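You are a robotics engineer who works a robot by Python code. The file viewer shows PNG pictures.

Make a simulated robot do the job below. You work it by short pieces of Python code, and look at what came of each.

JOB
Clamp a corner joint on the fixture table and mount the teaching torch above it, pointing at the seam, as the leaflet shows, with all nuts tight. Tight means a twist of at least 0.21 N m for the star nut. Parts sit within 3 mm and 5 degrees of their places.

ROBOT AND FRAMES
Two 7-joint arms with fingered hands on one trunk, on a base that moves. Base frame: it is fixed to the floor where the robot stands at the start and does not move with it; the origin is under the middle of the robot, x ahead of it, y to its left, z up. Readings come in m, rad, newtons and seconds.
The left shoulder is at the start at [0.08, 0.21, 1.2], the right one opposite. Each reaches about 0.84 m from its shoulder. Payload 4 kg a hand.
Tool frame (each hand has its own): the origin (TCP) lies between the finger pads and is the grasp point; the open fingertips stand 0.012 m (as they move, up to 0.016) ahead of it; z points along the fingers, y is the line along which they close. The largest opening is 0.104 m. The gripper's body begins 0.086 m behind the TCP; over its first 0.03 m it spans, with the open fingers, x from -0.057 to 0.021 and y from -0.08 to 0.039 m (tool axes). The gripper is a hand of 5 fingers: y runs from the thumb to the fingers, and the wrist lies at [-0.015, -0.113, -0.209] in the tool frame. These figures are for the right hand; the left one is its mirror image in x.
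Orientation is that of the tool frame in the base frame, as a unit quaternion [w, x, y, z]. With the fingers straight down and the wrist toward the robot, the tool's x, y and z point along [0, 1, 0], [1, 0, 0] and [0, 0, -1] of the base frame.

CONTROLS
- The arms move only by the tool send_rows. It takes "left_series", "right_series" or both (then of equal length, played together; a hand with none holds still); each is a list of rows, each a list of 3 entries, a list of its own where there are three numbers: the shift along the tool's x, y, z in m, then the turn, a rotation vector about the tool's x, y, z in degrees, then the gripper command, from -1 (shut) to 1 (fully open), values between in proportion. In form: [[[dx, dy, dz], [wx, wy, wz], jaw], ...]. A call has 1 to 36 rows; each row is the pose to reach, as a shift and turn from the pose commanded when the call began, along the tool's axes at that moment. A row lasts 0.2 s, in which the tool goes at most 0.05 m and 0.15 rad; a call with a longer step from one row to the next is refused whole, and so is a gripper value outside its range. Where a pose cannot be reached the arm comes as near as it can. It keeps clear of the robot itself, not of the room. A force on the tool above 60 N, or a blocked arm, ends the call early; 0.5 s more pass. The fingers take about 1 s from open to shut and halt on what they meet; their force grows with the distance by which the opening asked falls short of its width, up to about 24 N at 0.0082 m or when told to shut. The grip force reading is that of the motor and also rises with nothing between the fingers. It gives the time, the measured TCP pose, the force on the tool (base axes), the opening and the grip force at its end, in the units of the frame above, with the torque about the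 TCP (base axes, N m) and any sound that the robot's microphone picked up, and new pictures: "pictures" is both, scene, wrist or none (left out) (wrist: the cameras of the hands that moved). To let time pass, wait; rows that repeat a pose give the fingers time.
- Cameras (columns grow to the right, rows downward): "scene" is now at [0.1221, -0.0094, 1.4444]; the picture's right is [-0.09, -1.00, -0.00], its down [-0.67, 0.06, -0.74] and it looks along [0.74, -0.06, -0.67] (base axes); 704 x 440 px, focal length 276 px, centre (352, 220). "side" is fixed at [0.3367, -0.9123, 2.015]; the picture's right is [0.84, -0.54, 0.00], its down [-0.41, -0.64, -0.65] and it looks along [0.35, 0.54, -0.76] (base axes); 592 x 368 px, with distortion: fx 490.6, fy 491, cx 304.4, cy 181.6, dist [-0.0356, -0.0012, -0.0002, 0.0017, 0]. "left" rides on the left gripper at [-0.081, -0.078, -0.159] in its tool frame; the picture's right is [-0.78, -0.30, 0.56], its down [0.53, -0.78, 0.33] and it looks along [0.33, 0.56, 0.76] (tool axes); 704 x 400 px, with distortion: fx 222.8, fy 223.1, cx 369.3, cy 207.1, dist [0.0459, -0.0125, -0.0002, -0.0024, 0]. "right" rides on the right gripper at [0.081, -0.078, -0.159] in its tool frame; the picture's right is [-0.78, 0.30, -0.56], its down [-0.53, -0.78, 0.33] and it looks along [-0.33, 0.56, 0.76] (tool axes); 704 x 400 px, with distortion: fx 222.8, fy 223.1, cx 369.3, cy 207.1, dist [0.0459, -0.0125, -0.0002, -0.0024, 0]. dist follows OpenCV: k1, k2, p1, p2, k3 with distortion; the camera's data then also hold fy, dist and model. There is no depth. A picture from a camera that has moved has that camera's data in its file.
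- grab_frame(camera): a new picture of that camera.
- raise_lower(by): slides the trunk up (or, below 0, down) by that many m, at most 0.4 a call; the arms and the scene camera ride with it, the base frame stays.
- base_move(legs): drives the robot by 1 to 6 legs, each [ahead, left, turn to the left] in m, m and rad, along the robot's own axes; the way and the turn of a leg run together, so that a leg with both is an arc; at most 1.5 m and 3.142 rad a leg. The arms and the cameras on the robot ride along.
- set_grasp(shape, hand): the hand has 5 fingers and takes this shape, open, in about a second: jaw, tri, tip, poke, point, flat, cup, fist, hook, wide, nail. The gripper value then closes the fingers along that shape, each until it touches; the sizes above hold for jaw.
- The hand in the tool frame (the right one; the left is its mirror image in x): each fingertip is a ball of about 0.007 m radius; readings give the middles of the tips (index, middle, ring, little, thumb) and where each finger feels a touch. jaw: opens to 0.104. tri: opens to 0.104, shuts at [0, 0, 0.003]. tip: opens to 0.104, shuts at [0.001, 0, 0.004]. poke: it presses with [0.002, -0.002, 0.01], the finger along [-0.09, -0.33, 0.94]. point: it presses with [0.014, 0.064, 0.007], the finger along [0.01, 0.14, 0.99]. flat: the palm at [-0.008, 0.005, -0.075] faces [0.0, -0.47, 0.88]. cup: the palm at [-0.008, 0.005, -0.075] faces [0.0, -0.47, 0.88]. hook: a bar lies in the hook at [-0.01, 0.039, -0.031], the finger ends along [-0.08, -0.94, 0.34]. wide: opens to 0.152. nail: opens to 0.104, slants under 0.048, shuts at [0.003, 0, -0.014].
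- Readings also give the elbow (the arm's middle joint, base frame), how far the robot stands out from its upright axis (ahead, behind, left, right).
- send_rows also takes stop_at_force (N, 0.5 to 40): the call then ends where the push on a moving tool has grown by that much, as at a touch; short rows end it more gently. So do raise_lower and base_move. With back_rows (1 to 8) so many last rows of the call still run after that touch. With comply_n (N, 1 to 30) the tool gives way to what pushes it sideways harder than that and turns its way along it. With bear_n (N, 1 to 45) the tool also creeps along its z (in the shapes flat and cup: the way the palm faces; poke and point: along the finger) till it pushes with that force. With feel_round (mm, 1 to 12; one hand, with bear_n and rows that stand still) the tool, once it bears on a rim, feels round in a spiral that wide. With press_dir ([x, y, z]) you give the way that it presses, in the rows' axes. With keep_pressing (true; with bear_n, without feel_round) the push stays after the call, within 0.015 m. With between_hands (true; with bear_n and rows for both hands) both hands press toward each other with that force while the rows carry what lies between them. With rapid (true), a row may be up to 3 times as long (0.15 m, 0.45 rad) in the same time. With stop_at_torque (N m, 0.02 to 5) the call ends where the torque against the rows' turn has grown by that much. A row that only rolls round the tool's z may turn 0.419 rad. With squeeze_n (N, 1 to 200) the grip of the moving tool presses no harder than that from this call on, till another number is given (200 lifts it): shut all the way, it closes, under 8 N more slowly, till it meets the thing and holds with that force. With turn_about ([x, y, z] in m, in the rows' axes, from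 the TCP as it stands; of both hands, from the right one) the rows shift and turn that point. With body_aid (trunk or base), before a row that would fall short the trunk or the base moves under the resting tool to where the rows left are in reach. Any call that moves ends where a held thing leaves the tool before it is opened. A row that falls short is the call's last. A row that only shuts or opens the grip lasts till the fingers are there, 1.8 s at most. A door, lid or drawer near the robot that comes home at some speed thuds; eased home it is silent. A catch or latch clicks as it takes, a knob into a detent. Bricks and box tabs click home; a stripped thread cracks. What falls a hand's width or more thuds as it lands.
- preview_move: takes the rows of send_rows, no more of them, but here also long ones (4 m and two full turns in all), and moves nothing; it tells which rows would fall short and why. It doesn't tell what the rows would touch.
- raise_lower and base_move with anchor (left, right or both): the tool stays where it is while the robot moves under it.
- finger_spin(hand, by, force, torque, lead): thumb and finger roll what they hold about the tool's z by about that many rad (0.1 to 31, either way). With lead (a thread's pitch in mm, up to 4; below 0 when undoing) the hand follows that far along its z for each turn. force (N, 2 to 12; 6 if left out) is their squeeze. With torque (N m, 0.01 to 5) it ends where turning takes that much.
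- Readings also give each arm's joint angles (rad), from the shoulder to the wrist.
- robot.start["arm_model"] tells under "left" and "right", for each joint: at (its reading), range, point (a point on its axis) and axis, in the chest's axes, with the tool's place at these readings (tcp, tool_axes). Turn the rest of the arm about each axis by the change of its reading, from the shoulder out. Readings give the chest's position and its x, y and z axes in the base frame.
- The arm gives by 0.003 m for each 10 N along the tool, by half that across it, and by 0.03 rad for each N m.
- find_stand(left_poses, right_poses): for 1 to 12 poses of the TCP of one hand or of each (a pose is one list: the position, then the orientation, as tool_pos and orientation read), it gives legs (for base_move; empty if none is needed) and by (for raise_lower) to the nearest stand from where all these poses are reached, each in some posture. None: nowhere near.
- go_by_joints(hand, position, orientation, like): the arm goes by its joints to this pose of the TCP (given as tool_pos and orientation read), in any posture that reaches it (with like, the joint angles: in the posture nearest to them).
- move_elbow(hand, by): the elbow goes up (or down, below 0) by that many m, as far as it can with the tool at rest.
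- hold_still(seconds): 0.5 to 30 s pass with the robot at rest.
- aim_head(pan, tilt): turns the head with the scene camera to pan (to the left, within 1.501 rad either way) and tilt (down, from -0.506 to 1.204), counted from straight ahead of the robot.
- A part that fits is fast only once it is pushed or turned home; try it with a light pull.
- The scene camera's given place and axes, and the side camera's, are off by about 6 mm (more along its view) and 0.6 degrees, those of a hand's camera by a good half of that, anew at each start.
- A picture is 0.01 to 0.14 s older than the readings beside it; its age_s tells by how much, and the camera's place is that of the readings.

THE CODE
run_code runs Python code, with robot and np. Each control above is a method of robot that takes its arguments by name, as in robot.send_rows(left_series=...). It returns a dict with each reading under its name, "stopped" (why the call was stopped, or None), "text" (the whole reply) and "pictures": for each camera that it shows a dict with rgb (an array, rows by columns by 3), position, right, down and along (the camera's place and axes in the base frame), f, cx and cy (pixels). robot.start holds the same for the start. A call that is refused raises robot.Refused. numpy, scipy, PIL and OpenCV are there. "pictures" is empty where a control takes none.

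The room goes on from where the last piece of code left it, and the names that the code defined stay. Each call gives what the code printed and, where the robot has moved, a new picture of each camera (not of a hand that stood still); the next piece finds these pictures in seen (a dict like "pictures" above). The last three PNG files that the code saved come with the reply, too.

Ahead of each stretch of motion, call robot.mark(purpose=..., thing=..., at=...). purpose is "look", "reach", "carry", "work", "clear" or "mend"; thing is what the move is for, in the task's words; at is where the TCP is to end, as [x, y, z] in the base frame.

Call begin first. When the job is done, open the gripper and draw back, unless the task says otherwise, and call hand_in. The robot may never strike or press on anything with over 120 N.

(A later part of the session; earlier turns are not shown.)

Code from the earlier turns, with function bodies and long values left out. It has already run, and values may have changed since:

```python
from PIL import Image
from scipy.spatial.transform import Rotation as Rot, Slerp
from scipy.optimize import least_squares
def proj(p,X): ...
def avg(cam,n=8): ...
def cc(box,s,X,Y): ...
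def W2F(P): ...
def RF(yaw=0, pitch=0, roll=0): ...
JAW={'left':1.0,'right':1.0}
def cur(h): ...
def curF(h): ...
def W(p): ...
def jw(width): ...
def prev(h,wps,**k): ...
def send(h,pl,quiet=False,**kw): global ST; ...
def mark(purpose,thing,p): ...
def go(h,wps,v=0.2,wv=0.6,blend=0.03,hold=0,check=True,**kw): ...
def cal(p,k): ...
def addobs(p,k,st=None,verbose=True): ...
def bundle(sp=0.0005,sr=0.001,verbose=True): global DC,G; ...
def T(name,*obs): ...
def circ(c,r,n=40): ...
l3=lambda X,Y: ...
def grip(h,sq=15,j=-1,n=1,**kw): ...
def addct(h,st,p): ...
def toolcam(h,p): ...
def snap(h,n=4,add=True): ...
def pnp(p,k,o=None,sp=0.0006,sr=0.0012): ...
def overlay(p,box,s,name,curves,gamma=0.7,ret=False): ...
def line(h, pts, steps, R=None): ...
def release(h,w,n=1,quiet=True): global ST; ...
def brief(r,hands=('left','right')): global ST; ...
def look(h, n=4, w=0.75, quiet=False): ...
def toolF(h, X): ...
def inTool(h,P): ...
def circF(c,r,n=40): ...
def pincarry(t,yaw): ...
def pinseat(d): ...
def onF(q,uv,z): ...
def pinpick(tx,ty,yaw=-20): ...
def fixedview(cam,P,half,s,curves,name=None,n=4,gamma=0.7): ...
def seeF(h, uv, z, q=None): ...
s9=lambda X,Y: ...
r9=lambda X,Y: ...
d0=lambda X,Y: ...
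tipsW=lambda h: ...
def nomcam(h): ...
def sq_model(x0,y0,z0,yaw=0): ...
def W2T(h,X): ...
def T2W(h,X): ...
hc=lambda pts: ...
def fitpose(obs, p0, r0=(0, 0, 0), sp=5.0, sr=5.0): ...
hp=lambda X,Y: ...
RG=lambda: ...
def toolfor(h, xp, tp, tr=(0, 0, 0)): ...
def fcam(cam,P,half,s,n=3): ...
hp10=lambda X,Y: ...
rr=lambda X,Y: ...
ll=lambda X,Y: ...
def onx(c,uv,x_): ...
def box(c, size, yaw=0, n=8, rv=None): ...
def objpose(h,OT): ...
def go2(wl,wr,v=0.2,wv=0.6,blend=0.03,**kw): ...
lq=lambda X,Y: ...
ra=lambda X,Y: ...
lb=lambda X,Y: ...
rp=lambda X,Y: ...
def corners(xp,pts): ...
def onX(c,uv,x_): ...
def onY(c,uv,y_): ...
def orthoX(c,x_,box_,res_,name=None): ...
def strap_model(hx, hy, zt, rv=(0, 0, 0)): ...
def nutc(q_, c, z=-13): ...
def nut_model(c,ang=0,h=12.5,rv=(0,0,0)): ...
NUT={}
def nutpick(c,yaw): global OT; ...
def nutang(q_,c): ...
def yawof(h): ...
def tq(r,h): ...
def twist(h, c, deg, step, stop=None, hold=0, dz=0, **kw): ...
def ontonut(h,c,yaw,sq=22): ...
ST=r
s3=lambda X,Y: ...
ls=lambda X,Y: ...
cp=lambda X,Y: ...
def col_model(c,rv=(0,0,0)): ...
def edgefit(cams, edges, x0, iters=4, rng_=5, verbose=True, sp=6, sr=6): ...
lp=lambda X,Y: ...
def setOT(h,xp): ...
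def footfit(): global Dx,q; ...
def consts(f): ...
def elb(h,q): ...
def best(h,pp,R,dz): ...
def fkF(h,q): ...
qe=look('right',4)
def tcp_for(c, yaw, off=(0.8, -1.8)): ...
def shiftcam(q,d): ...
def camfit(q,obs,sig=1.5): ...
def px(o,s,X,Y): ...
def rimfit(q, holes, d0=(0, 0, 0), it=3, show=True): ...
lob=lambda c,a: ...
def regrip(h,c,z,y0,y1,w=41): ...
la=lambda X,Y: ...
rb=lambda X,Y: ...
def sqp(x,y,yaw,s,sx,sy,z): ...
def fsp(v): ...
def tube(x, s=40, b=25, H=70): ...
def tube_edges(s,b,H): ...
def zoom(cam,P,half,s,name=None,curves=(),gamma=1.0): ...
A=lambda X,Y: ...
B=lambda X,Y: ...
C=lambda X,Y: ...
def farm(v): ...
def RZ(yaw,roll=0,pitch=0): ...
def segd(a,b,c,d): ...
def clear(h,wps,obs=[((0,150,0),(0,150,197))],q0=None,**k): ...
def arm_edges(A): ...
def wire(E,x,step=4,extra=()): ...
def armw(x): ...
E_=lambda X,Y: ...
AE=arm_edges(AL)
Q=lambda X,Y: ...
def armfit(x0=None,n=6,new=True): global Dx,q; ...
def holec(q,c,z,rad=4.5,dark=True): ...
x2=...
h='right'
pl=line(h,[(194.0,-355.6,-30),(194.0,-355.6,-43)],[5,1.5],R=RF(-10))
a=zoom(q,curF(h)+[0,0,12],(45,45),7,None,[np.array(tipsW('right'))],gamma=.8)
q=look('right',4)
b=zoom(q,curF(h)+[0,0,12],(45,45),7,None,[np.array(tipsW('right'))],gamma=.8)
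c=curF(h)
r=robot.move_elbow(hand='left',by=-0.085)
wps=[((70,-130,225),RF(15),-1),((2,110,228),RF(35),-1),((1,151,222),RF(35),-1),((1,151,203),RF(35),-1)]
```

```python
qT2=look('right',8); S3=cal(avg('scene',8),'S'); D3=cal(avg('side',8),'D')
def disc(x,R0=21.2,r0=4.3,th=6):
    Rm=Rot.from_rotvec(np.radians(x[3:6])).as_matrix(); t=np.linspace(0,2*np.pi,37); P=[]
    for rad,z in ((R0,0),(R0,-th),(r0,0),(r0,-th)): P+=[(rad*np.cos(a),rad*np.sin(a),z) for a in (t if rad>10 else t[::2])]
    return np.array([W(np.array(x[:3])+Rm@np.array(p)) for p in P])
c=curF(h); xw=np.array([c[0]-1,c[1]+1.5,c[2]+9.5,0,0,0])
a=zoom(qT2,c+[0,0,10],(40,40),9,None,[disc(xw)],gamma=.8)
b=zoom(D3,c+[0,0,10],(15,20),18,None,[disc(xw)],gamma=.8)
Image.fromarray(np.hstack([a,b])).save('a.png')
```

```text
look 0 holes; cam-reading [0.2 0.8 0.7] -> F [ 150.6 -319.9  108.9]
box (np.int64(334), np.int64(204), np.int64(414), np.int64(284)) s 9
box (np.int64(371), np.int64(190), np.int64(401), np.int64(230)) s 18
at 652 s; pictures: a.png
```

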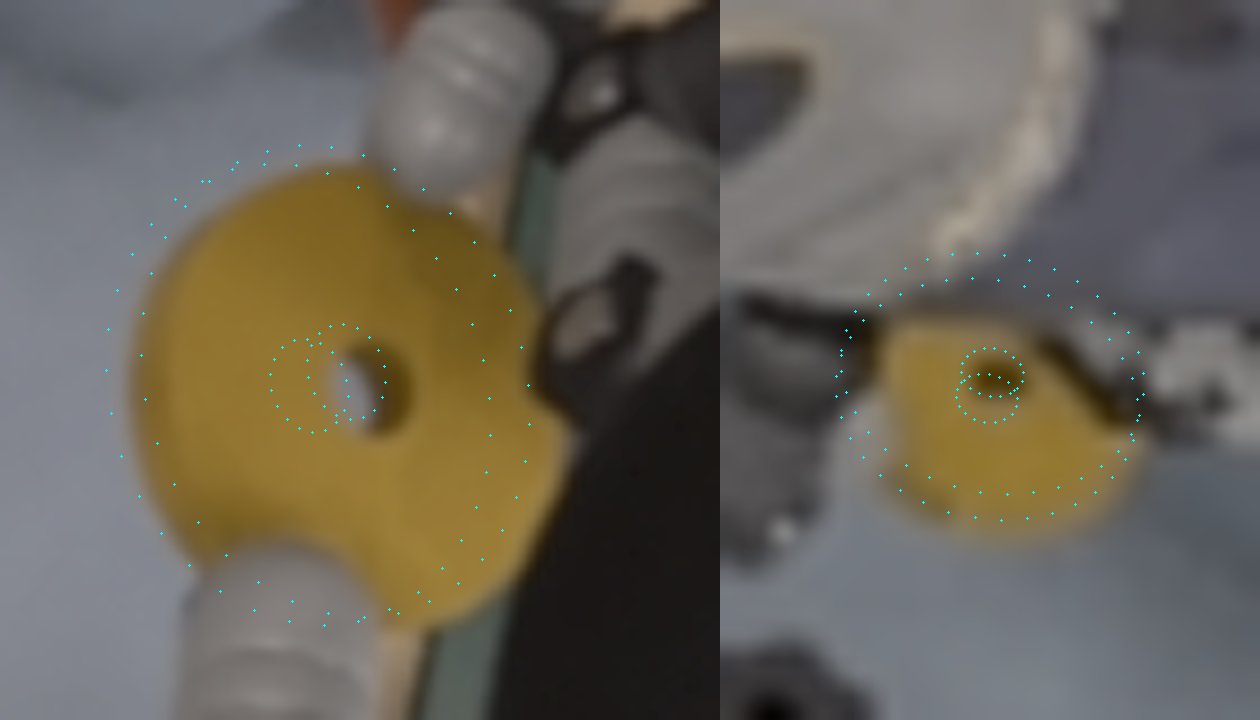

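```python
wps=[((70,-130,225),RF(15),-1),((2,110,228),RF(35),-1),((1,151,224),RF(35),-1),((1,151,207),RF(35),-1)]
r=go(h,wps,v=0.2)
print(r['right_fingertips'])
q=look('right',8); Dx=cal(avg('side',8),'D'); Sx=cal(avg('scene',8),'S')
c=curF(h); xw=np.array([c[0]-1,c[1]-1,c[2]+9.5,0,0,0])
st=np.vstack([circF((0,150,197.5),4),circF((0,150,177),4)])
a=zoom(q,c+[0,0,5],(45,40),9,None,[disc(xw),st,armw(x2)],gamma=.8)
b=zoom(Dx,c+[0,0,0],(15,20),18,None,[disc(xw),st],gamma=.8)
Image.fromarray(np.hstack([a,b])).save('a.png')
```

```text
t 655.9
  R F [ -0.3 151.7 206.5] ypr [34.9 -0.3 -0.1] f [-0.4, 1.3, -1.7] tq [-0.01, -0.01, 0.0] w 34.5 gf 5.1
  > right_touch: [[-0.0027, 0.0201, -0.0077], -, -, -, [-0.002, -0.0211, -0.0065]]
[[0.0014, 0.0247, -0.0132], [-0.0094, -0.0013, -0.057], [-0.0251, -0.0051, -0.0645], [-0.0374, -0.0055, -0.0692], [0.0023, -0.0265, -0.0147]]
  look 0 holes; cam-reading [-0.1  0.8  0. ] -> F [ -0.3 152.1 206.5]
box (np.int64(325), np.int64(205), np.int64(415), np.int64(285)) s 9
box (np.int64(213), np.int64(92), np.int64(243), np.int64(132)) s 18
at 656 s; pictures: scene, right, side, a.png
```

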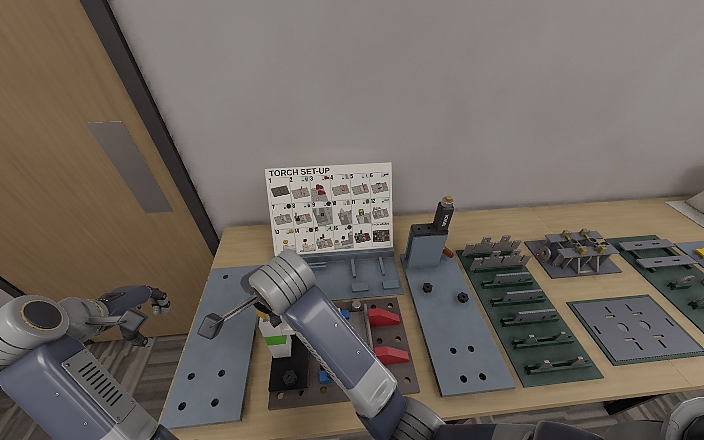

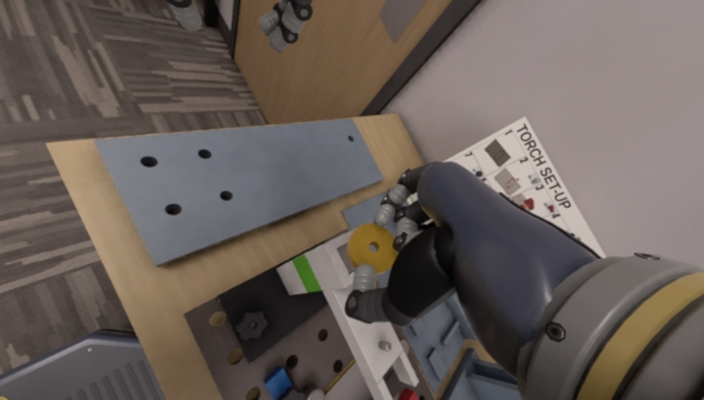

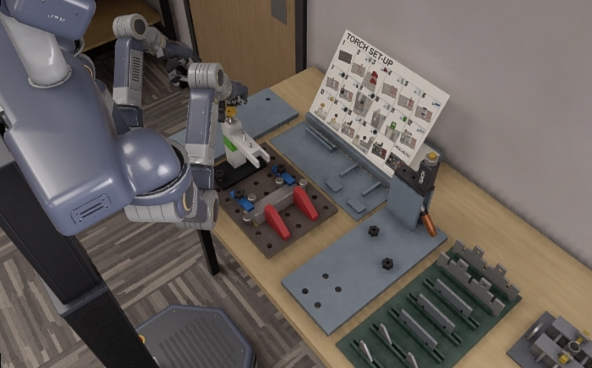

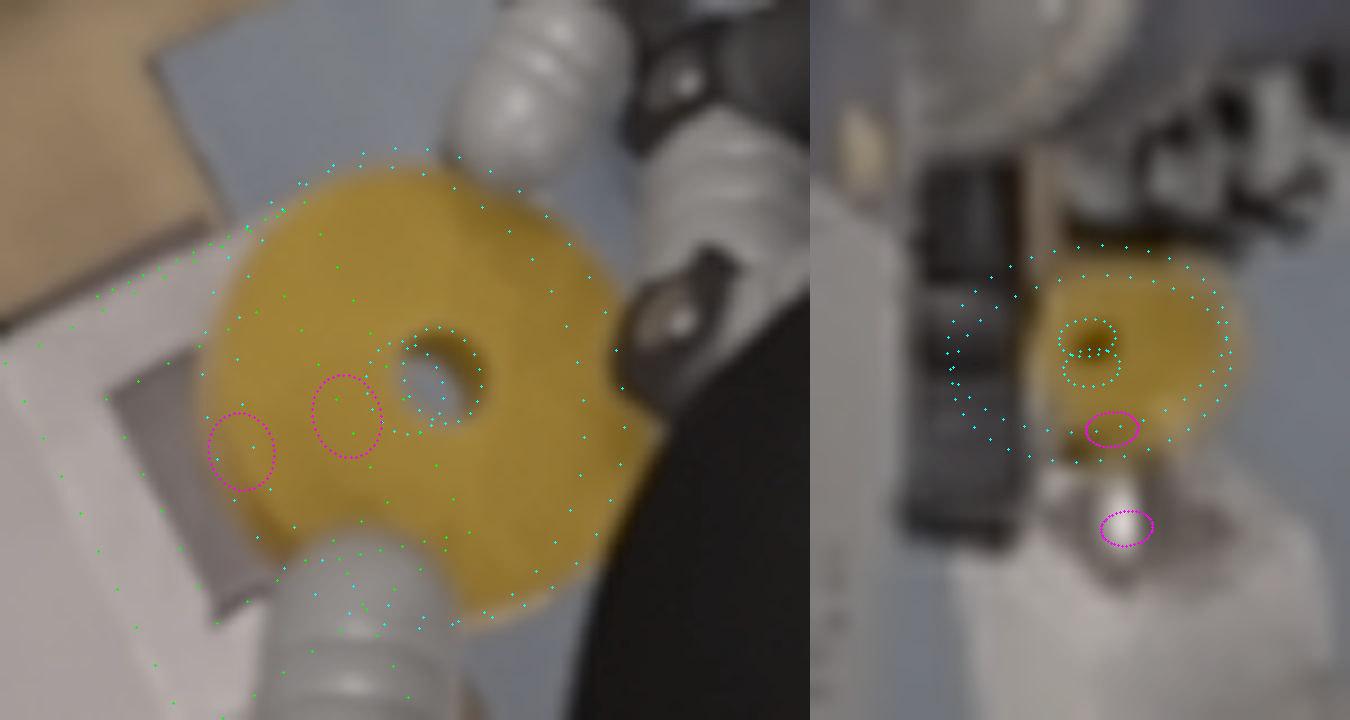

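```python
xArm=x2.copy()
HV2=[(x,y,0,7.75) for x,y in [(-100,150),(-100,100),(-100,50),(-50,50),(0,50)]]
overlay(q,(180,220,440,400),4,'b.png',[np.vstack([circF(p[:3],7.75) for p in HV2]),armw(xArm)],gamma=.7)
q2,d=rimfit(q,HV2)
xa=edgefit([(q2,1,[2,3,7,6,9,10,16,14,13])],AE,xArm,rng_=3,sp=1.5,sr=0.3)
def circpts(x,rad,z,n=180):
    Rm=Rot.from_rotvec(np.radians([x[3],x[4],0])).as_matrix(); t=np.linspace(0,2*np.pi,n)
    P=np.stack([rad*np.cos(t),rad*np.sin(t),np.full(n,z)],1)@Rm.T+x[:3]
    return np.array([W(p) for p in P]) if False else (RG()@(P.T/1000)).T+W((0,0,0))
def cdist(cam,x,rad,z,uvs):
    U=proj(cam,circpts(x,rad,z,360)); ctr=U.mean(0); out=[]
    for uv in uvs:
        dd=np.linalg.norm(U-uv,axis=1); i=min(np.argmin(dd),358); t_=U[i+1]-U[i]; n=np.array([t_[1],-t_[0]])/np.linalg.norm(t_); out.append(np.dot(uv-U[i],n))
    return np.array(out)
A=lambda X,Y:cc((325,205),9,X,Y); B=lambda X,Y:cc((213,92),18,X-810,Y)
def fw(v):
    x=v[:5]; th=6
    return np.r_[cdist(q2,x,21.2,0,[A(*p) for p in [(400,163),(455,172),(560,225),(615,295),(660,430),(630,510),(590,575),(535,612),(475,632)]]),
        cdist(q2,x,21.2,-th,[A(*p) for p in [(197,400),(205,330),(235,255),(215,480),(250,545)]]),
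        cdist(q2,x,4.25,0,[A(*p) for p in [(396,375),(492,380),(440,330),(448,428),(478,345),(412,412)]]),
        cdist(q2,x,4.25,-th,[A(*p) for p in [(463,400),(455,380),(430,360)]]),
        (proj(Dx,W(x[:3]))[0]-B(1093,343))*1.0]/0.4
s=least_squares(fw,np.r_[xw[:3],-8,-8]); print(np.round(s.x,2),np.round(s.fun*0.4,1))
xw=np.r_[s.x,0]
a=zoom(q2,c+[0,0,5],(45,40),9,None,[disc(xw),st],gamma=.8)
b=zoom(Dx,c+[0,0,0],(15,20),18,None,[disc(xw),st],gamma=.8)
Image.fromarray(np.hstack([a,b])).save('a.png')
```

```text
rimfit [ 0.95 -0.03 -0.57] 175 rms 0.58
edgefit [ -7.87 151.75 150.15   0.49  -2.86  -0.51] n 67 inl 0.9
[ -0.98 150.62 215.99 -10.72  -7.38] [ 0.1  0.5  0.3  0.4 -0.7  0.7  0.2  0.  -0.7  0.   0.2 -0.4 -0.  -0.2 -0.4 -0.6 -0.6  0.  -0.9 -0.2 -0.3 -0.2  0.  -0.1 -0.2]
box (np.int64(325), np.int64(205), np.int64(415), np.int64(285)) s 9
box (np.int64(213), np.int64(92), np.int64(243), np.int64(132)) s 18
at 656 s; pictures: b.png, a.png
```

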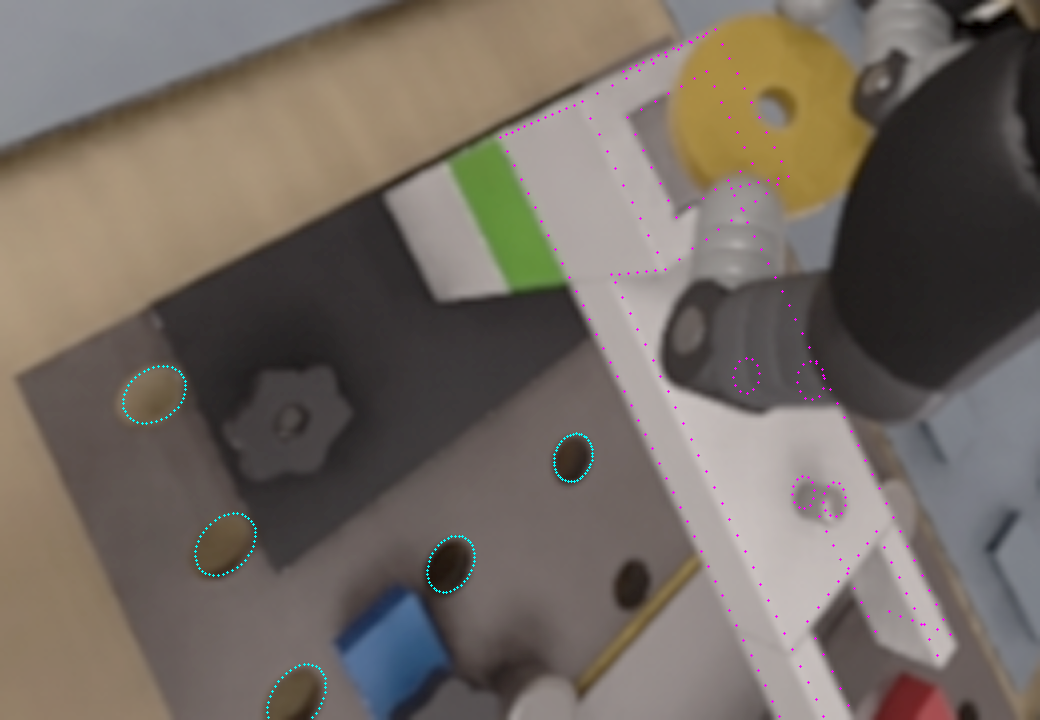

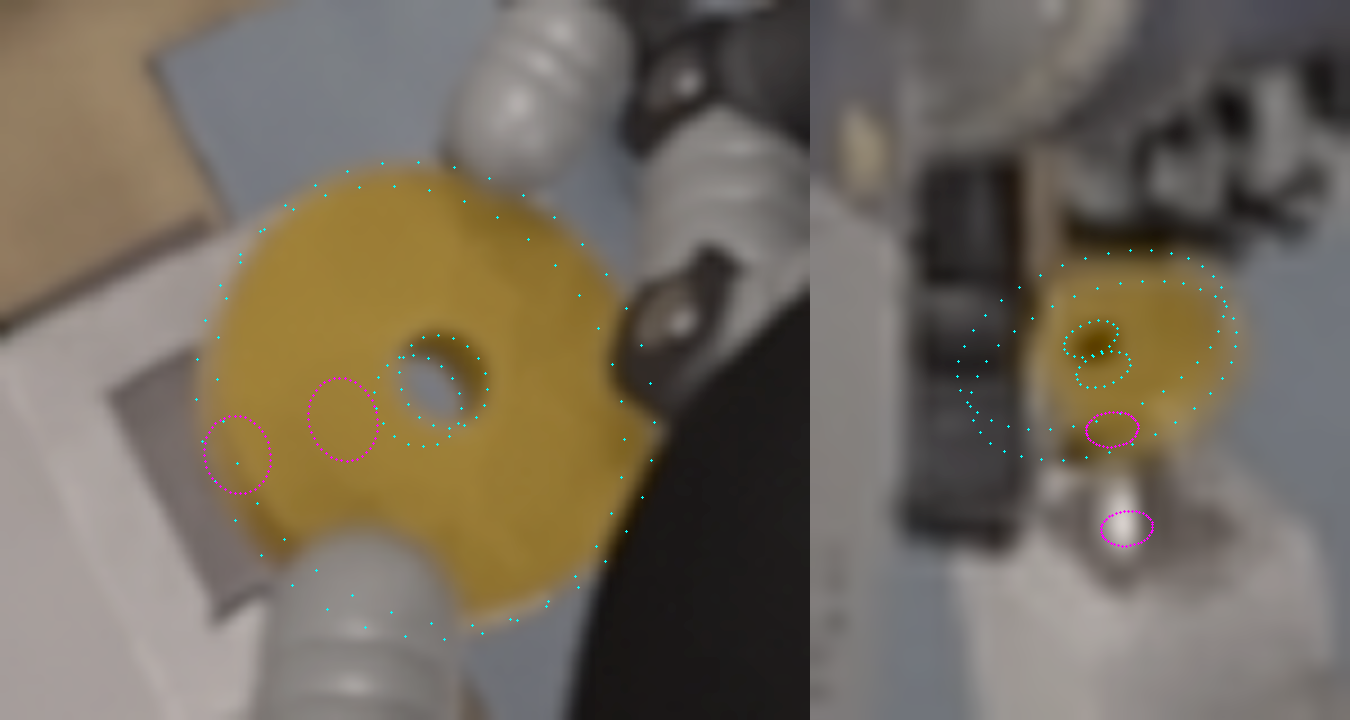

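```python
xw0=xw.copy(); xw0[:3]-=d   # in the frame of the readings
OT=setOT(h,xw)
p,R=toolfor(h,xw,(0,150,206.5),(0,0,0)); print(p)
r=go(h,[(p+[0,0,4],R,-1),(p,R,-1)],v=0.03,wv=0.3,blend=0.003,hold=1)
print(r['right_fingertips'])
q=look('right',8); Dx=cal(avg('side',8),'D')
q2,d2=rimfit(q,HV2)
xw=objpose(h,OT); print(xw)
a=zoom(q2,(0,150,203),(45,40),9,None,[disc(xw),st],gamma=.8)
b=zoom(Dx,(0,150,203),(15,20),18,None,[disc(xw),st],gamma=.8)
Image.fromarray(np.hstack([a,b])).save('a.png')
```

```text
[ -0.5376 153.2143 197.4497]
t 657.5
  R F [ -1.4 152.3 196.5] ypr [34.9 -0.3 12.7] f [-1.0, 0.0, -0.4] tq [0.02, 0.01, 0.01] w 34.5 gf 5.0
  > right_touch: [[-0.0025, 0.0201, -0.0083], -, -, -, [-0.0022, -0.0206, -0.007]]
[[0.0014, 0.0247, -0.0132], [-0.0094, -0.0013, -0.057], [-0.0251, -0.0051, -0.0645], [-0.0374, -0.0055, -0.0692], [0.0023, -0.0265, -0.0147]]
  look 0 holes; cam-reading [1.2 0.9 1.3] -> F [ -0.8 152.7 197.1]
rimfit [0.01 0.49 0.53] 149 rms 0.42
[ -0.2812 149.5269 206.175   -0.1366  -0.0473  -0.0066]
box (np.int64(326), np.int64(208), np.int64(416), np.int64(288)) s 9
box (np.int64(214), np.int64(93), np.int64(244), np.int64(133)) s 18
at 658 s; pictures: scene, right, side, a.png
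```

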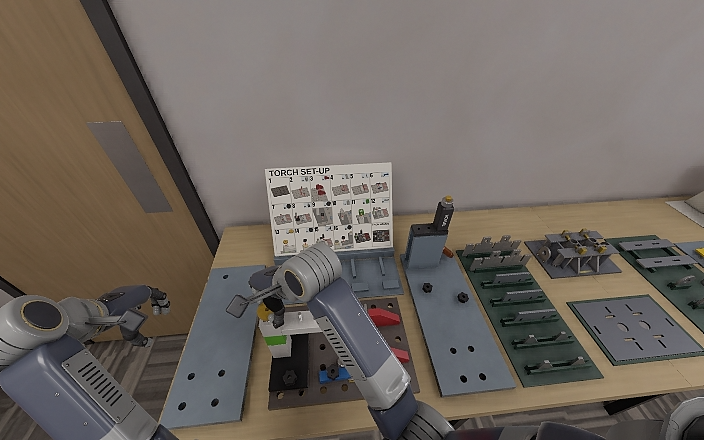

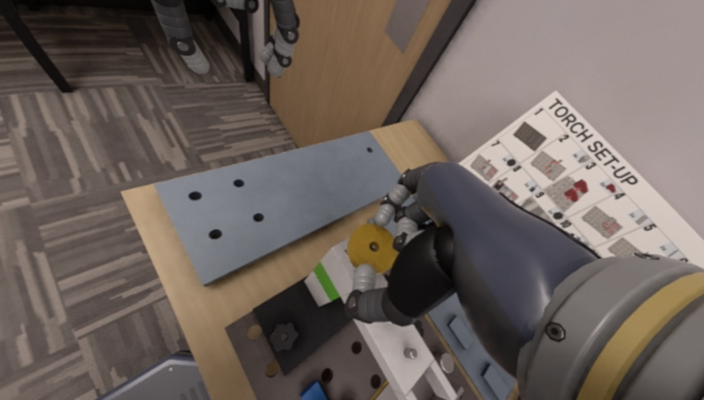

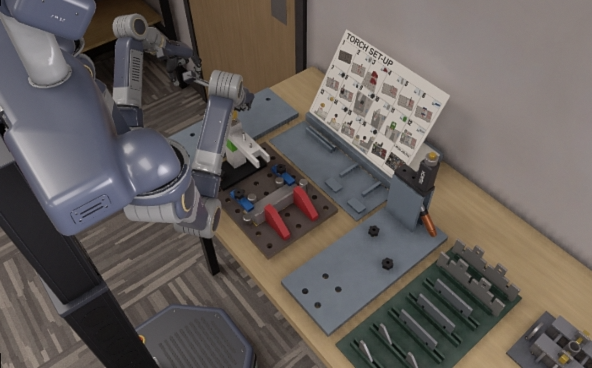

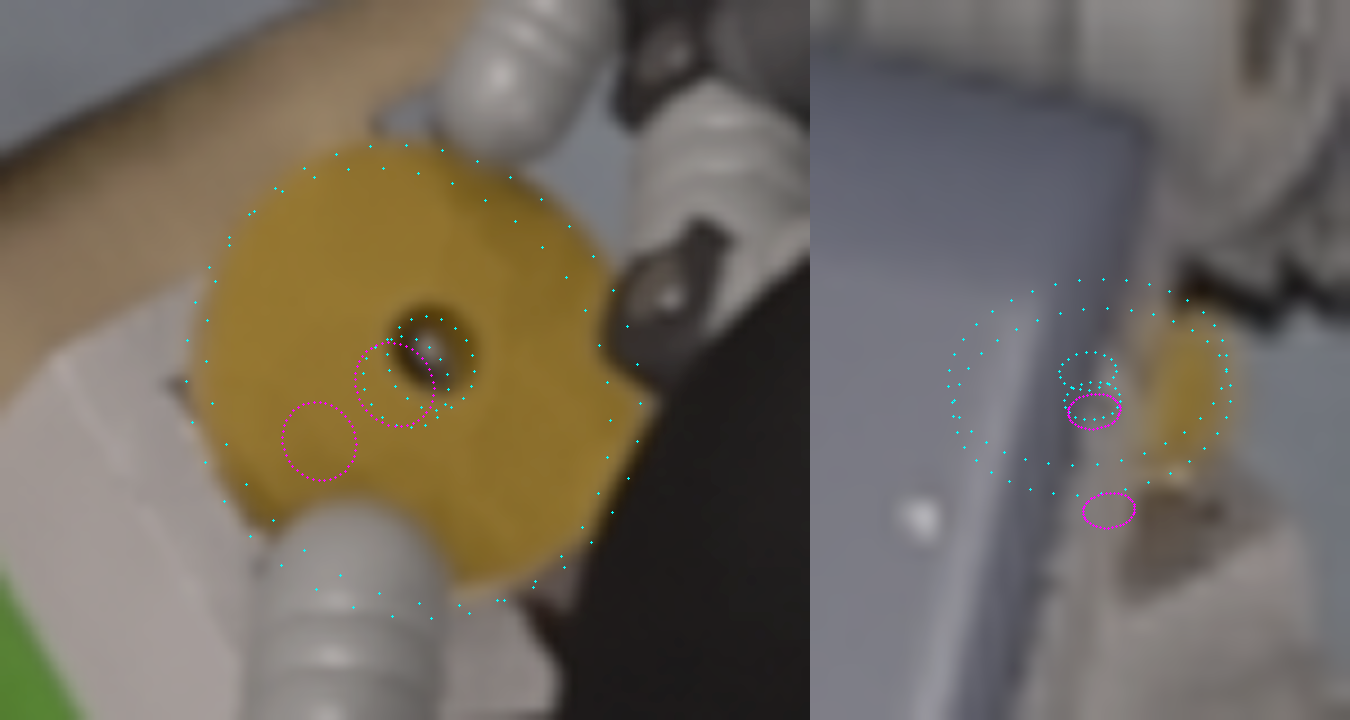

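```python
A=lambda X,Y:cc((326,208),9,X,Y)
def fw(v):
    x=v[:5]; th=6
    return np.r_[np.r_[cdist(q2,x,21.2,0,[A(*p) for p in [(385,140),(440,147),(545,200),(603,270),(652,405),(622,480),(585,540),(520,575),(465,587)]]),
        cdist(q2,x,21.2,-th,[A(*p) for p in [(190,370),(197,300),(228,232),(208,450),(245,515)]]),
        cdist(q2,x,4.25,0,[A(*p) for p in [(386,350),(481,355),(430,303),(438,400),(468,320),(402,386)]])]/0.4,(x[2]-xw[2]-d2[2])/0.7]
s=least_squares(fw,xw[:5]); print(np.round(s.x,2),np.round(s.fun*0.4,1))
xw2=np.r_[s.x,0]
qq=dict(q2); qq['rgb']=np.clip(avg('right',16)['rgb'].astype(float)*2.0,0,255).astype(np.uint8)
a=zoom(qq,xw2[:3],(12,12),32,None,[disc(xw2),st],gamma=.9)
b=zoom(qq,xw2[:3],(12,12),32,None,[],gamma=.9)
Image.fromarray(np.hstack([a,b])).save('a.png')
overlay(q2,(230,220,450,400),5,'b.png',[np.vstack([circF(p[:3],7.75) for p in HV2]),armw(xArm)],gamma=.7)
qL=look('left',6)
zoom(qL,(0,150,195),(45,45),9,'c.png',[disc(xw2),st],gamma=.8)
```

```text
[  0.32 150.41 206.57  -4.84   1.23] [-0.1  0.1  0.2  0.5 -0.8  0.6  0.   0.3 -0.   0.2  0.2 -0.3  0.1 -0.2 -0.3 -0.5 -0.4 -0.5 -0.7 -0.7 -0.1]
box (np.int64(361), np.int64(234), np.int64(385), np.int64(258)) s 32
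box (np.int64(361), np.int64(234), np.int64(385), np.int64(258)) s 32
  look 2 holes; cam-reading [-0.3 -0.2 -0. ] -> F [ -8.5 371.8 200.1]
box (np.int64(652), 0, 704, np.int64(82)) s 9
at 658 s; pictures: a.png, b.png, c.png
```

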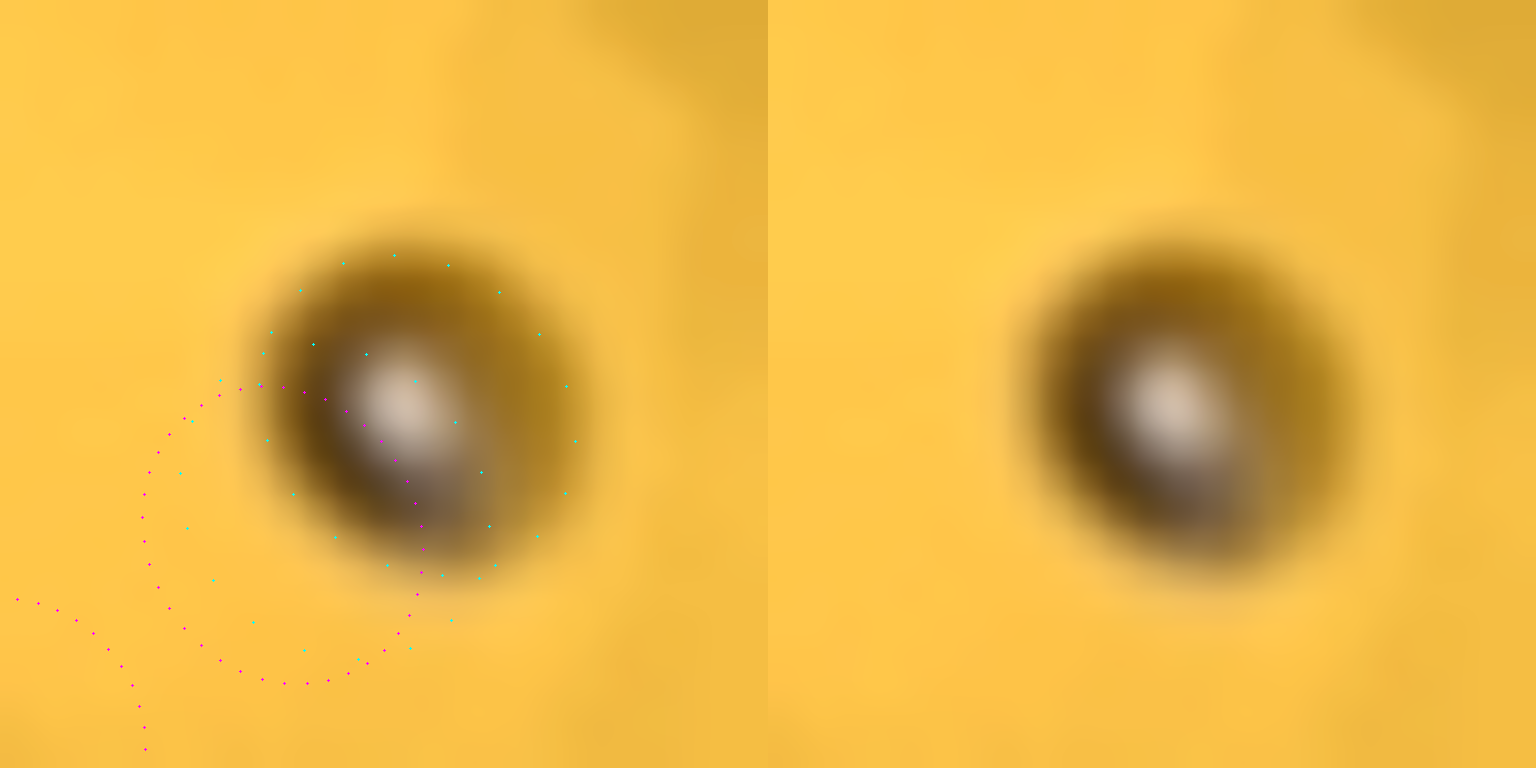

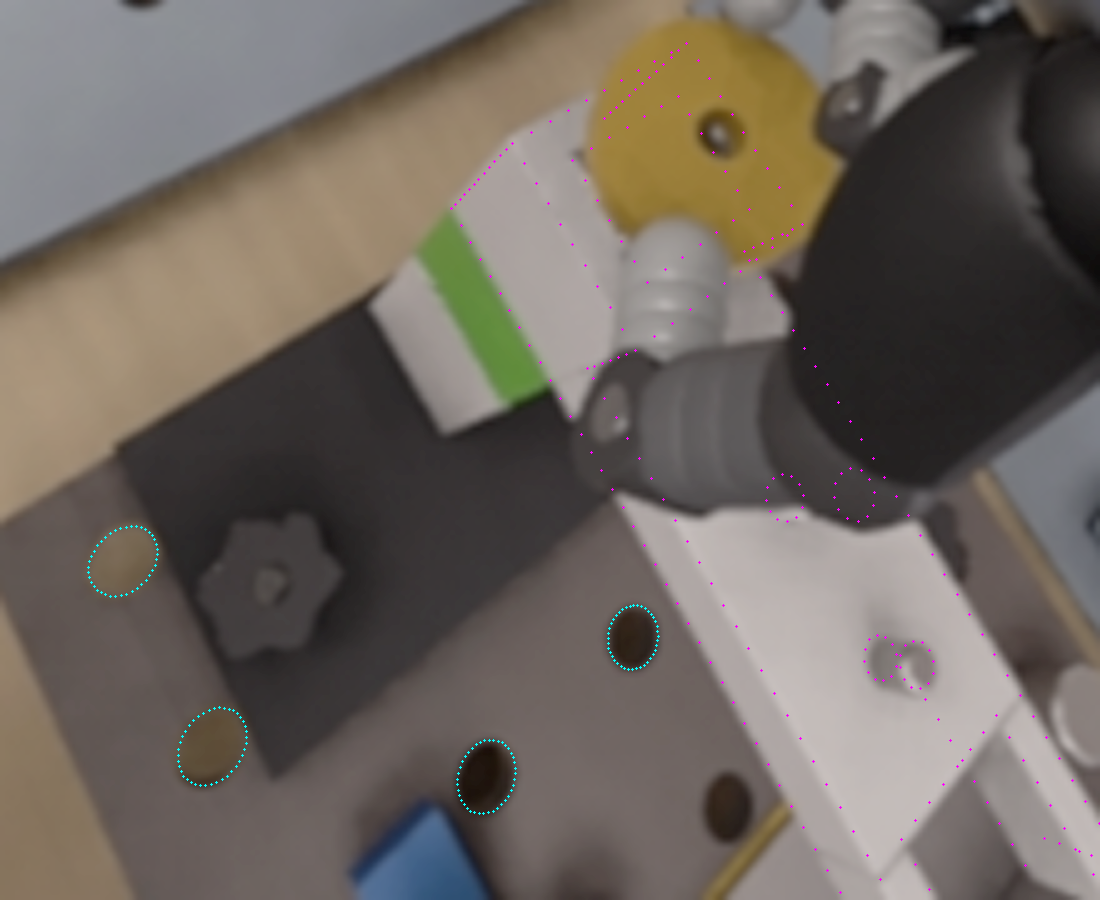

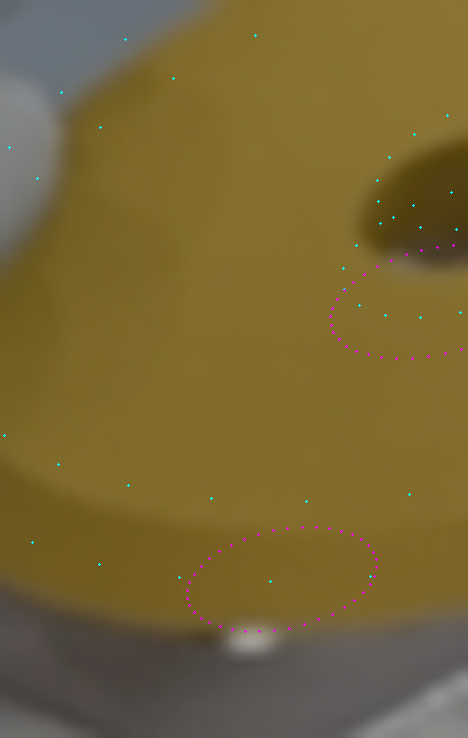

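```python
xw3=np.array([0.3,150.3,206.3,-3.5,0.8,0]); OT=setOT(h,xw3)
p,R=toolfor(h,xw3,(0.1,150.1,204.5),(-0.5,0,0))
r=send(h,line(h,[p,p+[0,0,-9]],[1,1.2],R=R),stop_at_force=2.5)
q=look('right',8); q2,d2=rimfit(q,HV2)
xw=objpose(h,OT); print(xw)
a=zoom(q2,(0,150,197),(40,40),9,None,[disc(xw),st],gamma=.8)
qL=look('left',4)
b=overlay(qL,(624,20,704,100),9,None,[disc(xw),st],gamma=.8)
Image.fromarray(np.hstack([a,b])).save('a.png')
```

```text
t 659.8
  R F [ -0.  152.2 187. ] ypr [35.1  2.2 14.7] f [-0.9, 0.2, -1.2] tq [0.03, -0.01, -0.01] w 34.5 gf 4.9
  > right_touch: [[-0.0018, 0.0195, -0.0075], -, -, -, [-0.0024, -0.0201, -0.0066]]
  look 0 holes; cam-reading [-0.5 -0.  -0.2] -> F [ -0.3 152.2 186.9]
rimfit [0.65 0.69 0.36] 141 rms 0.4
[  0.6997 149.29   195.9293  -0.458   -0.0558   0.1087]
box (np.int64(333), np.int64(205), np.int64(413), np.int64(285)) s 9
  look 2 holes; cam-reading [-0.3 -0.2 -0.2] -> F [ -8.4 371.7 200.1]
at 660 s; pictures: scene, right, side, a.png
```

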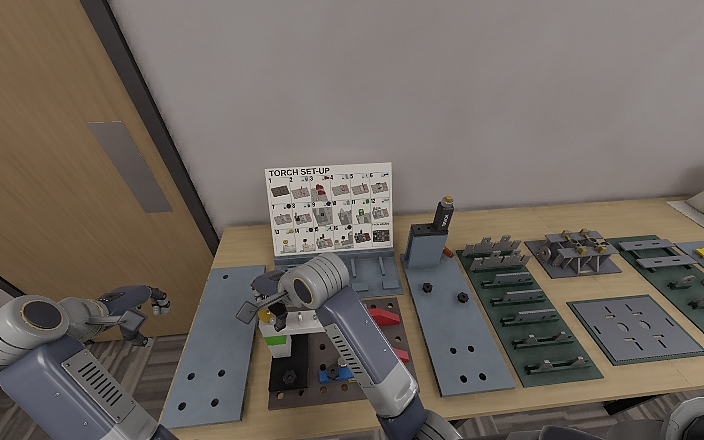

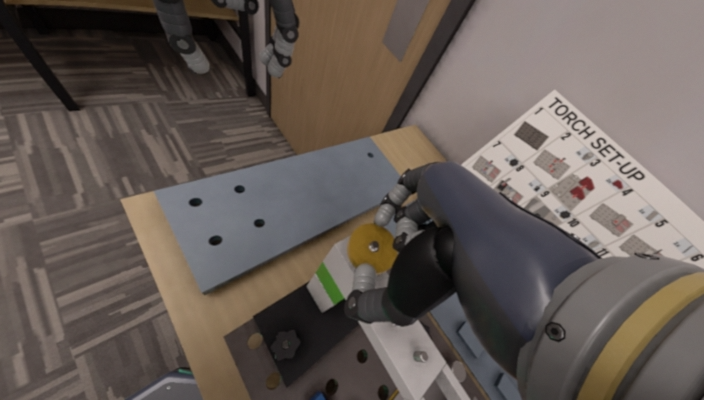

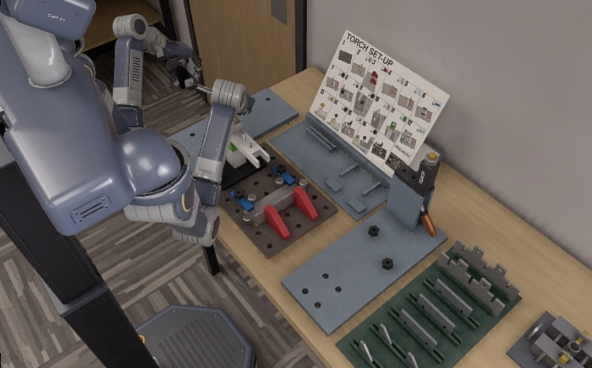

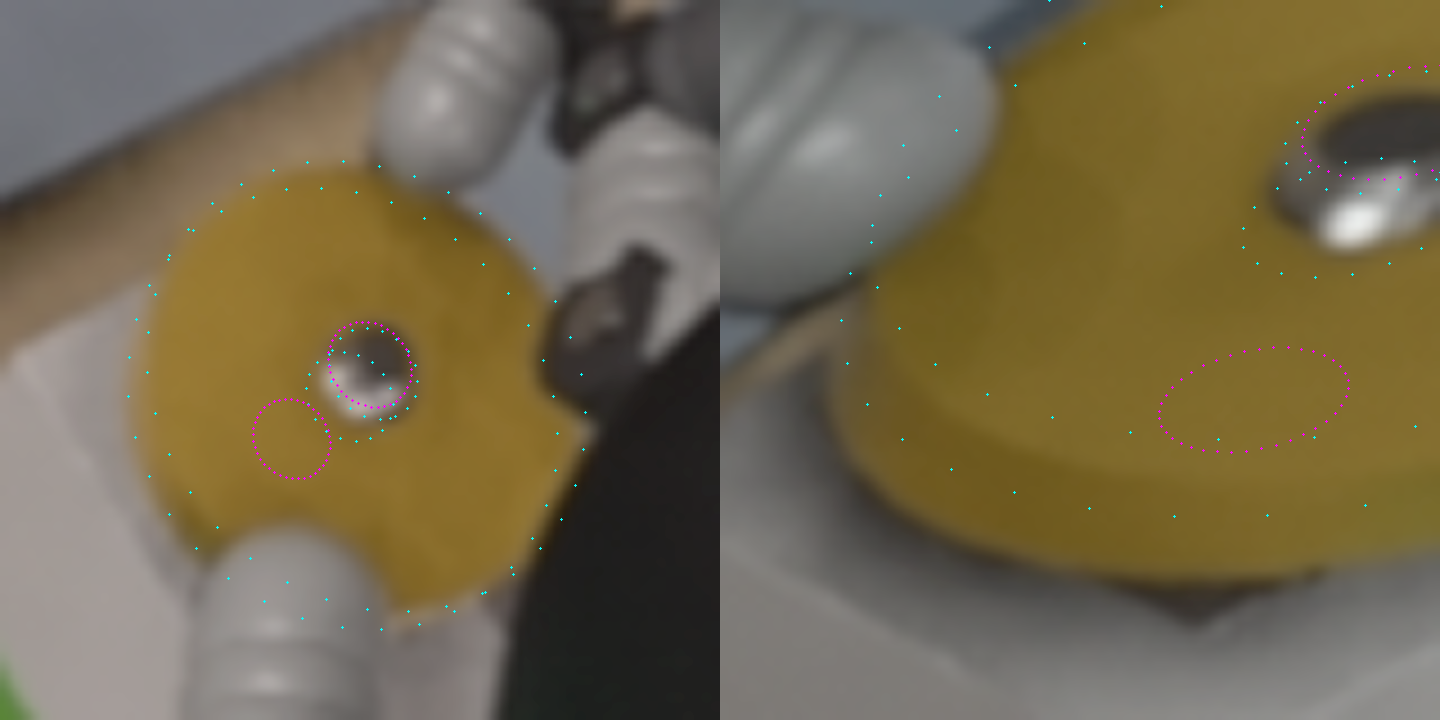

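```python
c=curF(h)
r=send(h,line(h,[c+[0,0,-9],c+[0,0,-14.5]],[2.2,1.1]),stop_at_force=3)
mark('clear','yellow washer',(0,135,235))
r=release(h,52)
c=curF(h)
r=go(h,[(c+[0,-2,30],cur(h)[1],jw(52)),((0,135,235),RF(35,0,5),jw(52))],v=0.1,blend=0.015)
q=look('right',6); q2,d2=rimfit(q,HV2); Dx=cal(avg('side',8),'D')
xw=np.array([0,150,183.5,0,0,0])
a=zoom(q2,(0,150,185),(40,40),9,None,[disc(xw),st],gamma=.8)
b=zoom(Dx,(0,150,185),(20,20),18,None,[disc(xw),st],gamma=.8)
Image.fromarray(np.hstack([a,b])).save('a.png')
```

```text
t 661.9 STOP: stopped in row 8 (right hand): the force on the tool changed by as much as was asked; the commanded pose now l
  R F [ -2.4 152.6 177.4] ypr [35.1  2.2 14.6] f [0.1, -0.9, 0.5] tq [-0.02, 0.04, -0.01] w 34.5 gf 5.0
  > right_touch: [[-0.0023, 0.0201, -0.0078], -, -, -, [-0.0018, -0.0198, -0.0074]]
t 664.9
  R F [  1.8 134.2 235.7] ypr [35.1  0.   5.2] f [-0.5, -0.6, -1.0] tq [-0.02, 0.02, 0.0] w 53.0 gf 0.1
  look 0 holes; cam-reading [-1.  -0.1 -0.7] -> F [  1.3 134.2 235.3]
rimfit [1.59 0.04 0.16] 171 rms 0.4
box (np.int64(294), np.int64(206), np.int64(374), np.int64(286)) s 9
box (np.int64(209), np.int64(98), np.int64(249), np.int64(138)) s 18
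at 665 s; pictures: scene, right, side, a.png
```

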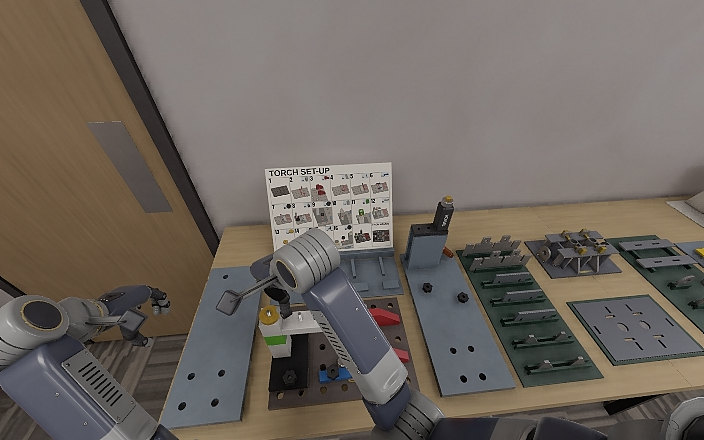

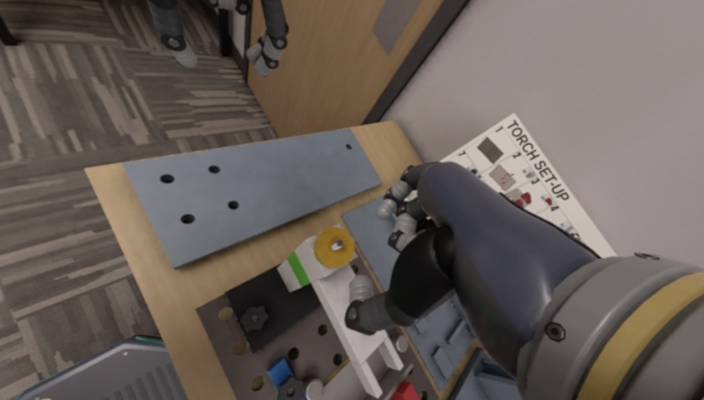

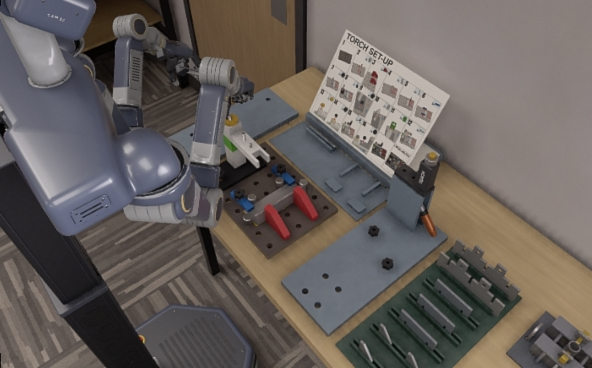

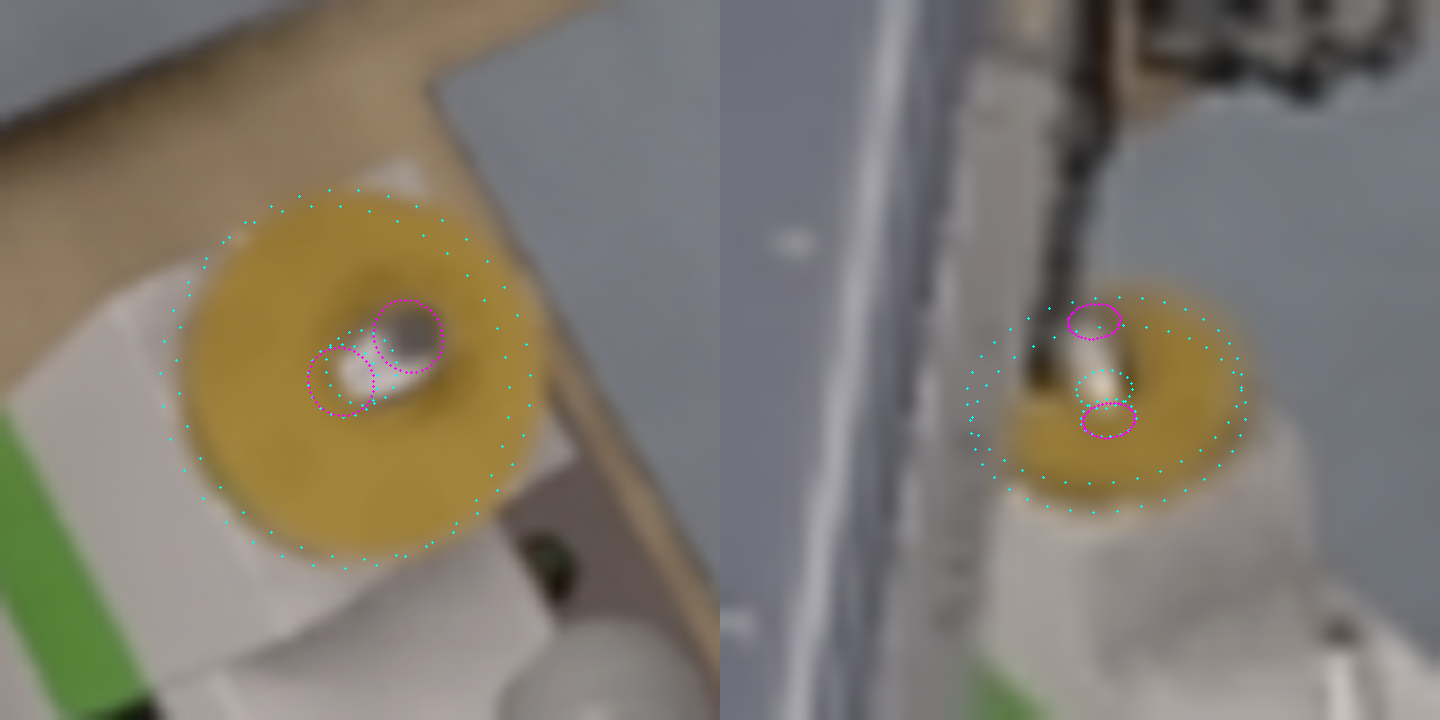

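```python
cc_=nutc(qe,NUT['c'],-13.2); an=nutang(qe,(cc_[0],cc_[1],-13.2)); print(cc_,an)
hol=(an[0]+30+30)%60-30; print(hol)
mark('reach','star nut for the column top',(cc_[0]+1,cc_[1],8))
r=robot.set_grasp(shape='tip',hand='right'); JAW['right']=1
r=go(h,[((40,-60,230),RF(20),jw(70)),((105,-330,120),RF(hol),jw(42)),((cc_[0]+1,cc_[1],55),RF(hol),jw(42)),((cc_[0]+1,cc_[1],8),RF(hol),jw(42))],v=0.22,blend=0.035,hold=1)
q=look('right',5)
cn=nutc(q,cc_,-13.2); an=nutang(q,(cn[0],cn[1],-13.2)); print(cn,an)
```

```text
[ 115.0025 -383.0398] (np.float64(-3.832216914969155), np.float64(0.7308577440435776))
26.167783085030848
t 670.3
  R F [ 117.6 -380.8    7.8] ypr [26.3  0.2  0.1] f [-0.1, 0.2, -0.3] tq [0.01, -0.01, -0.04] w 41.2 gf 0.1
  look 0 holes; cam-reading [1.1 0.7 0.2] -> F [ 118.2 -380.5    7.9]
[ 116.2898 -383.5366] (np.float64(-6.640349691937758), np.float64(3.9073696718147173))
at 670 s; pictures: scene, right, side
```

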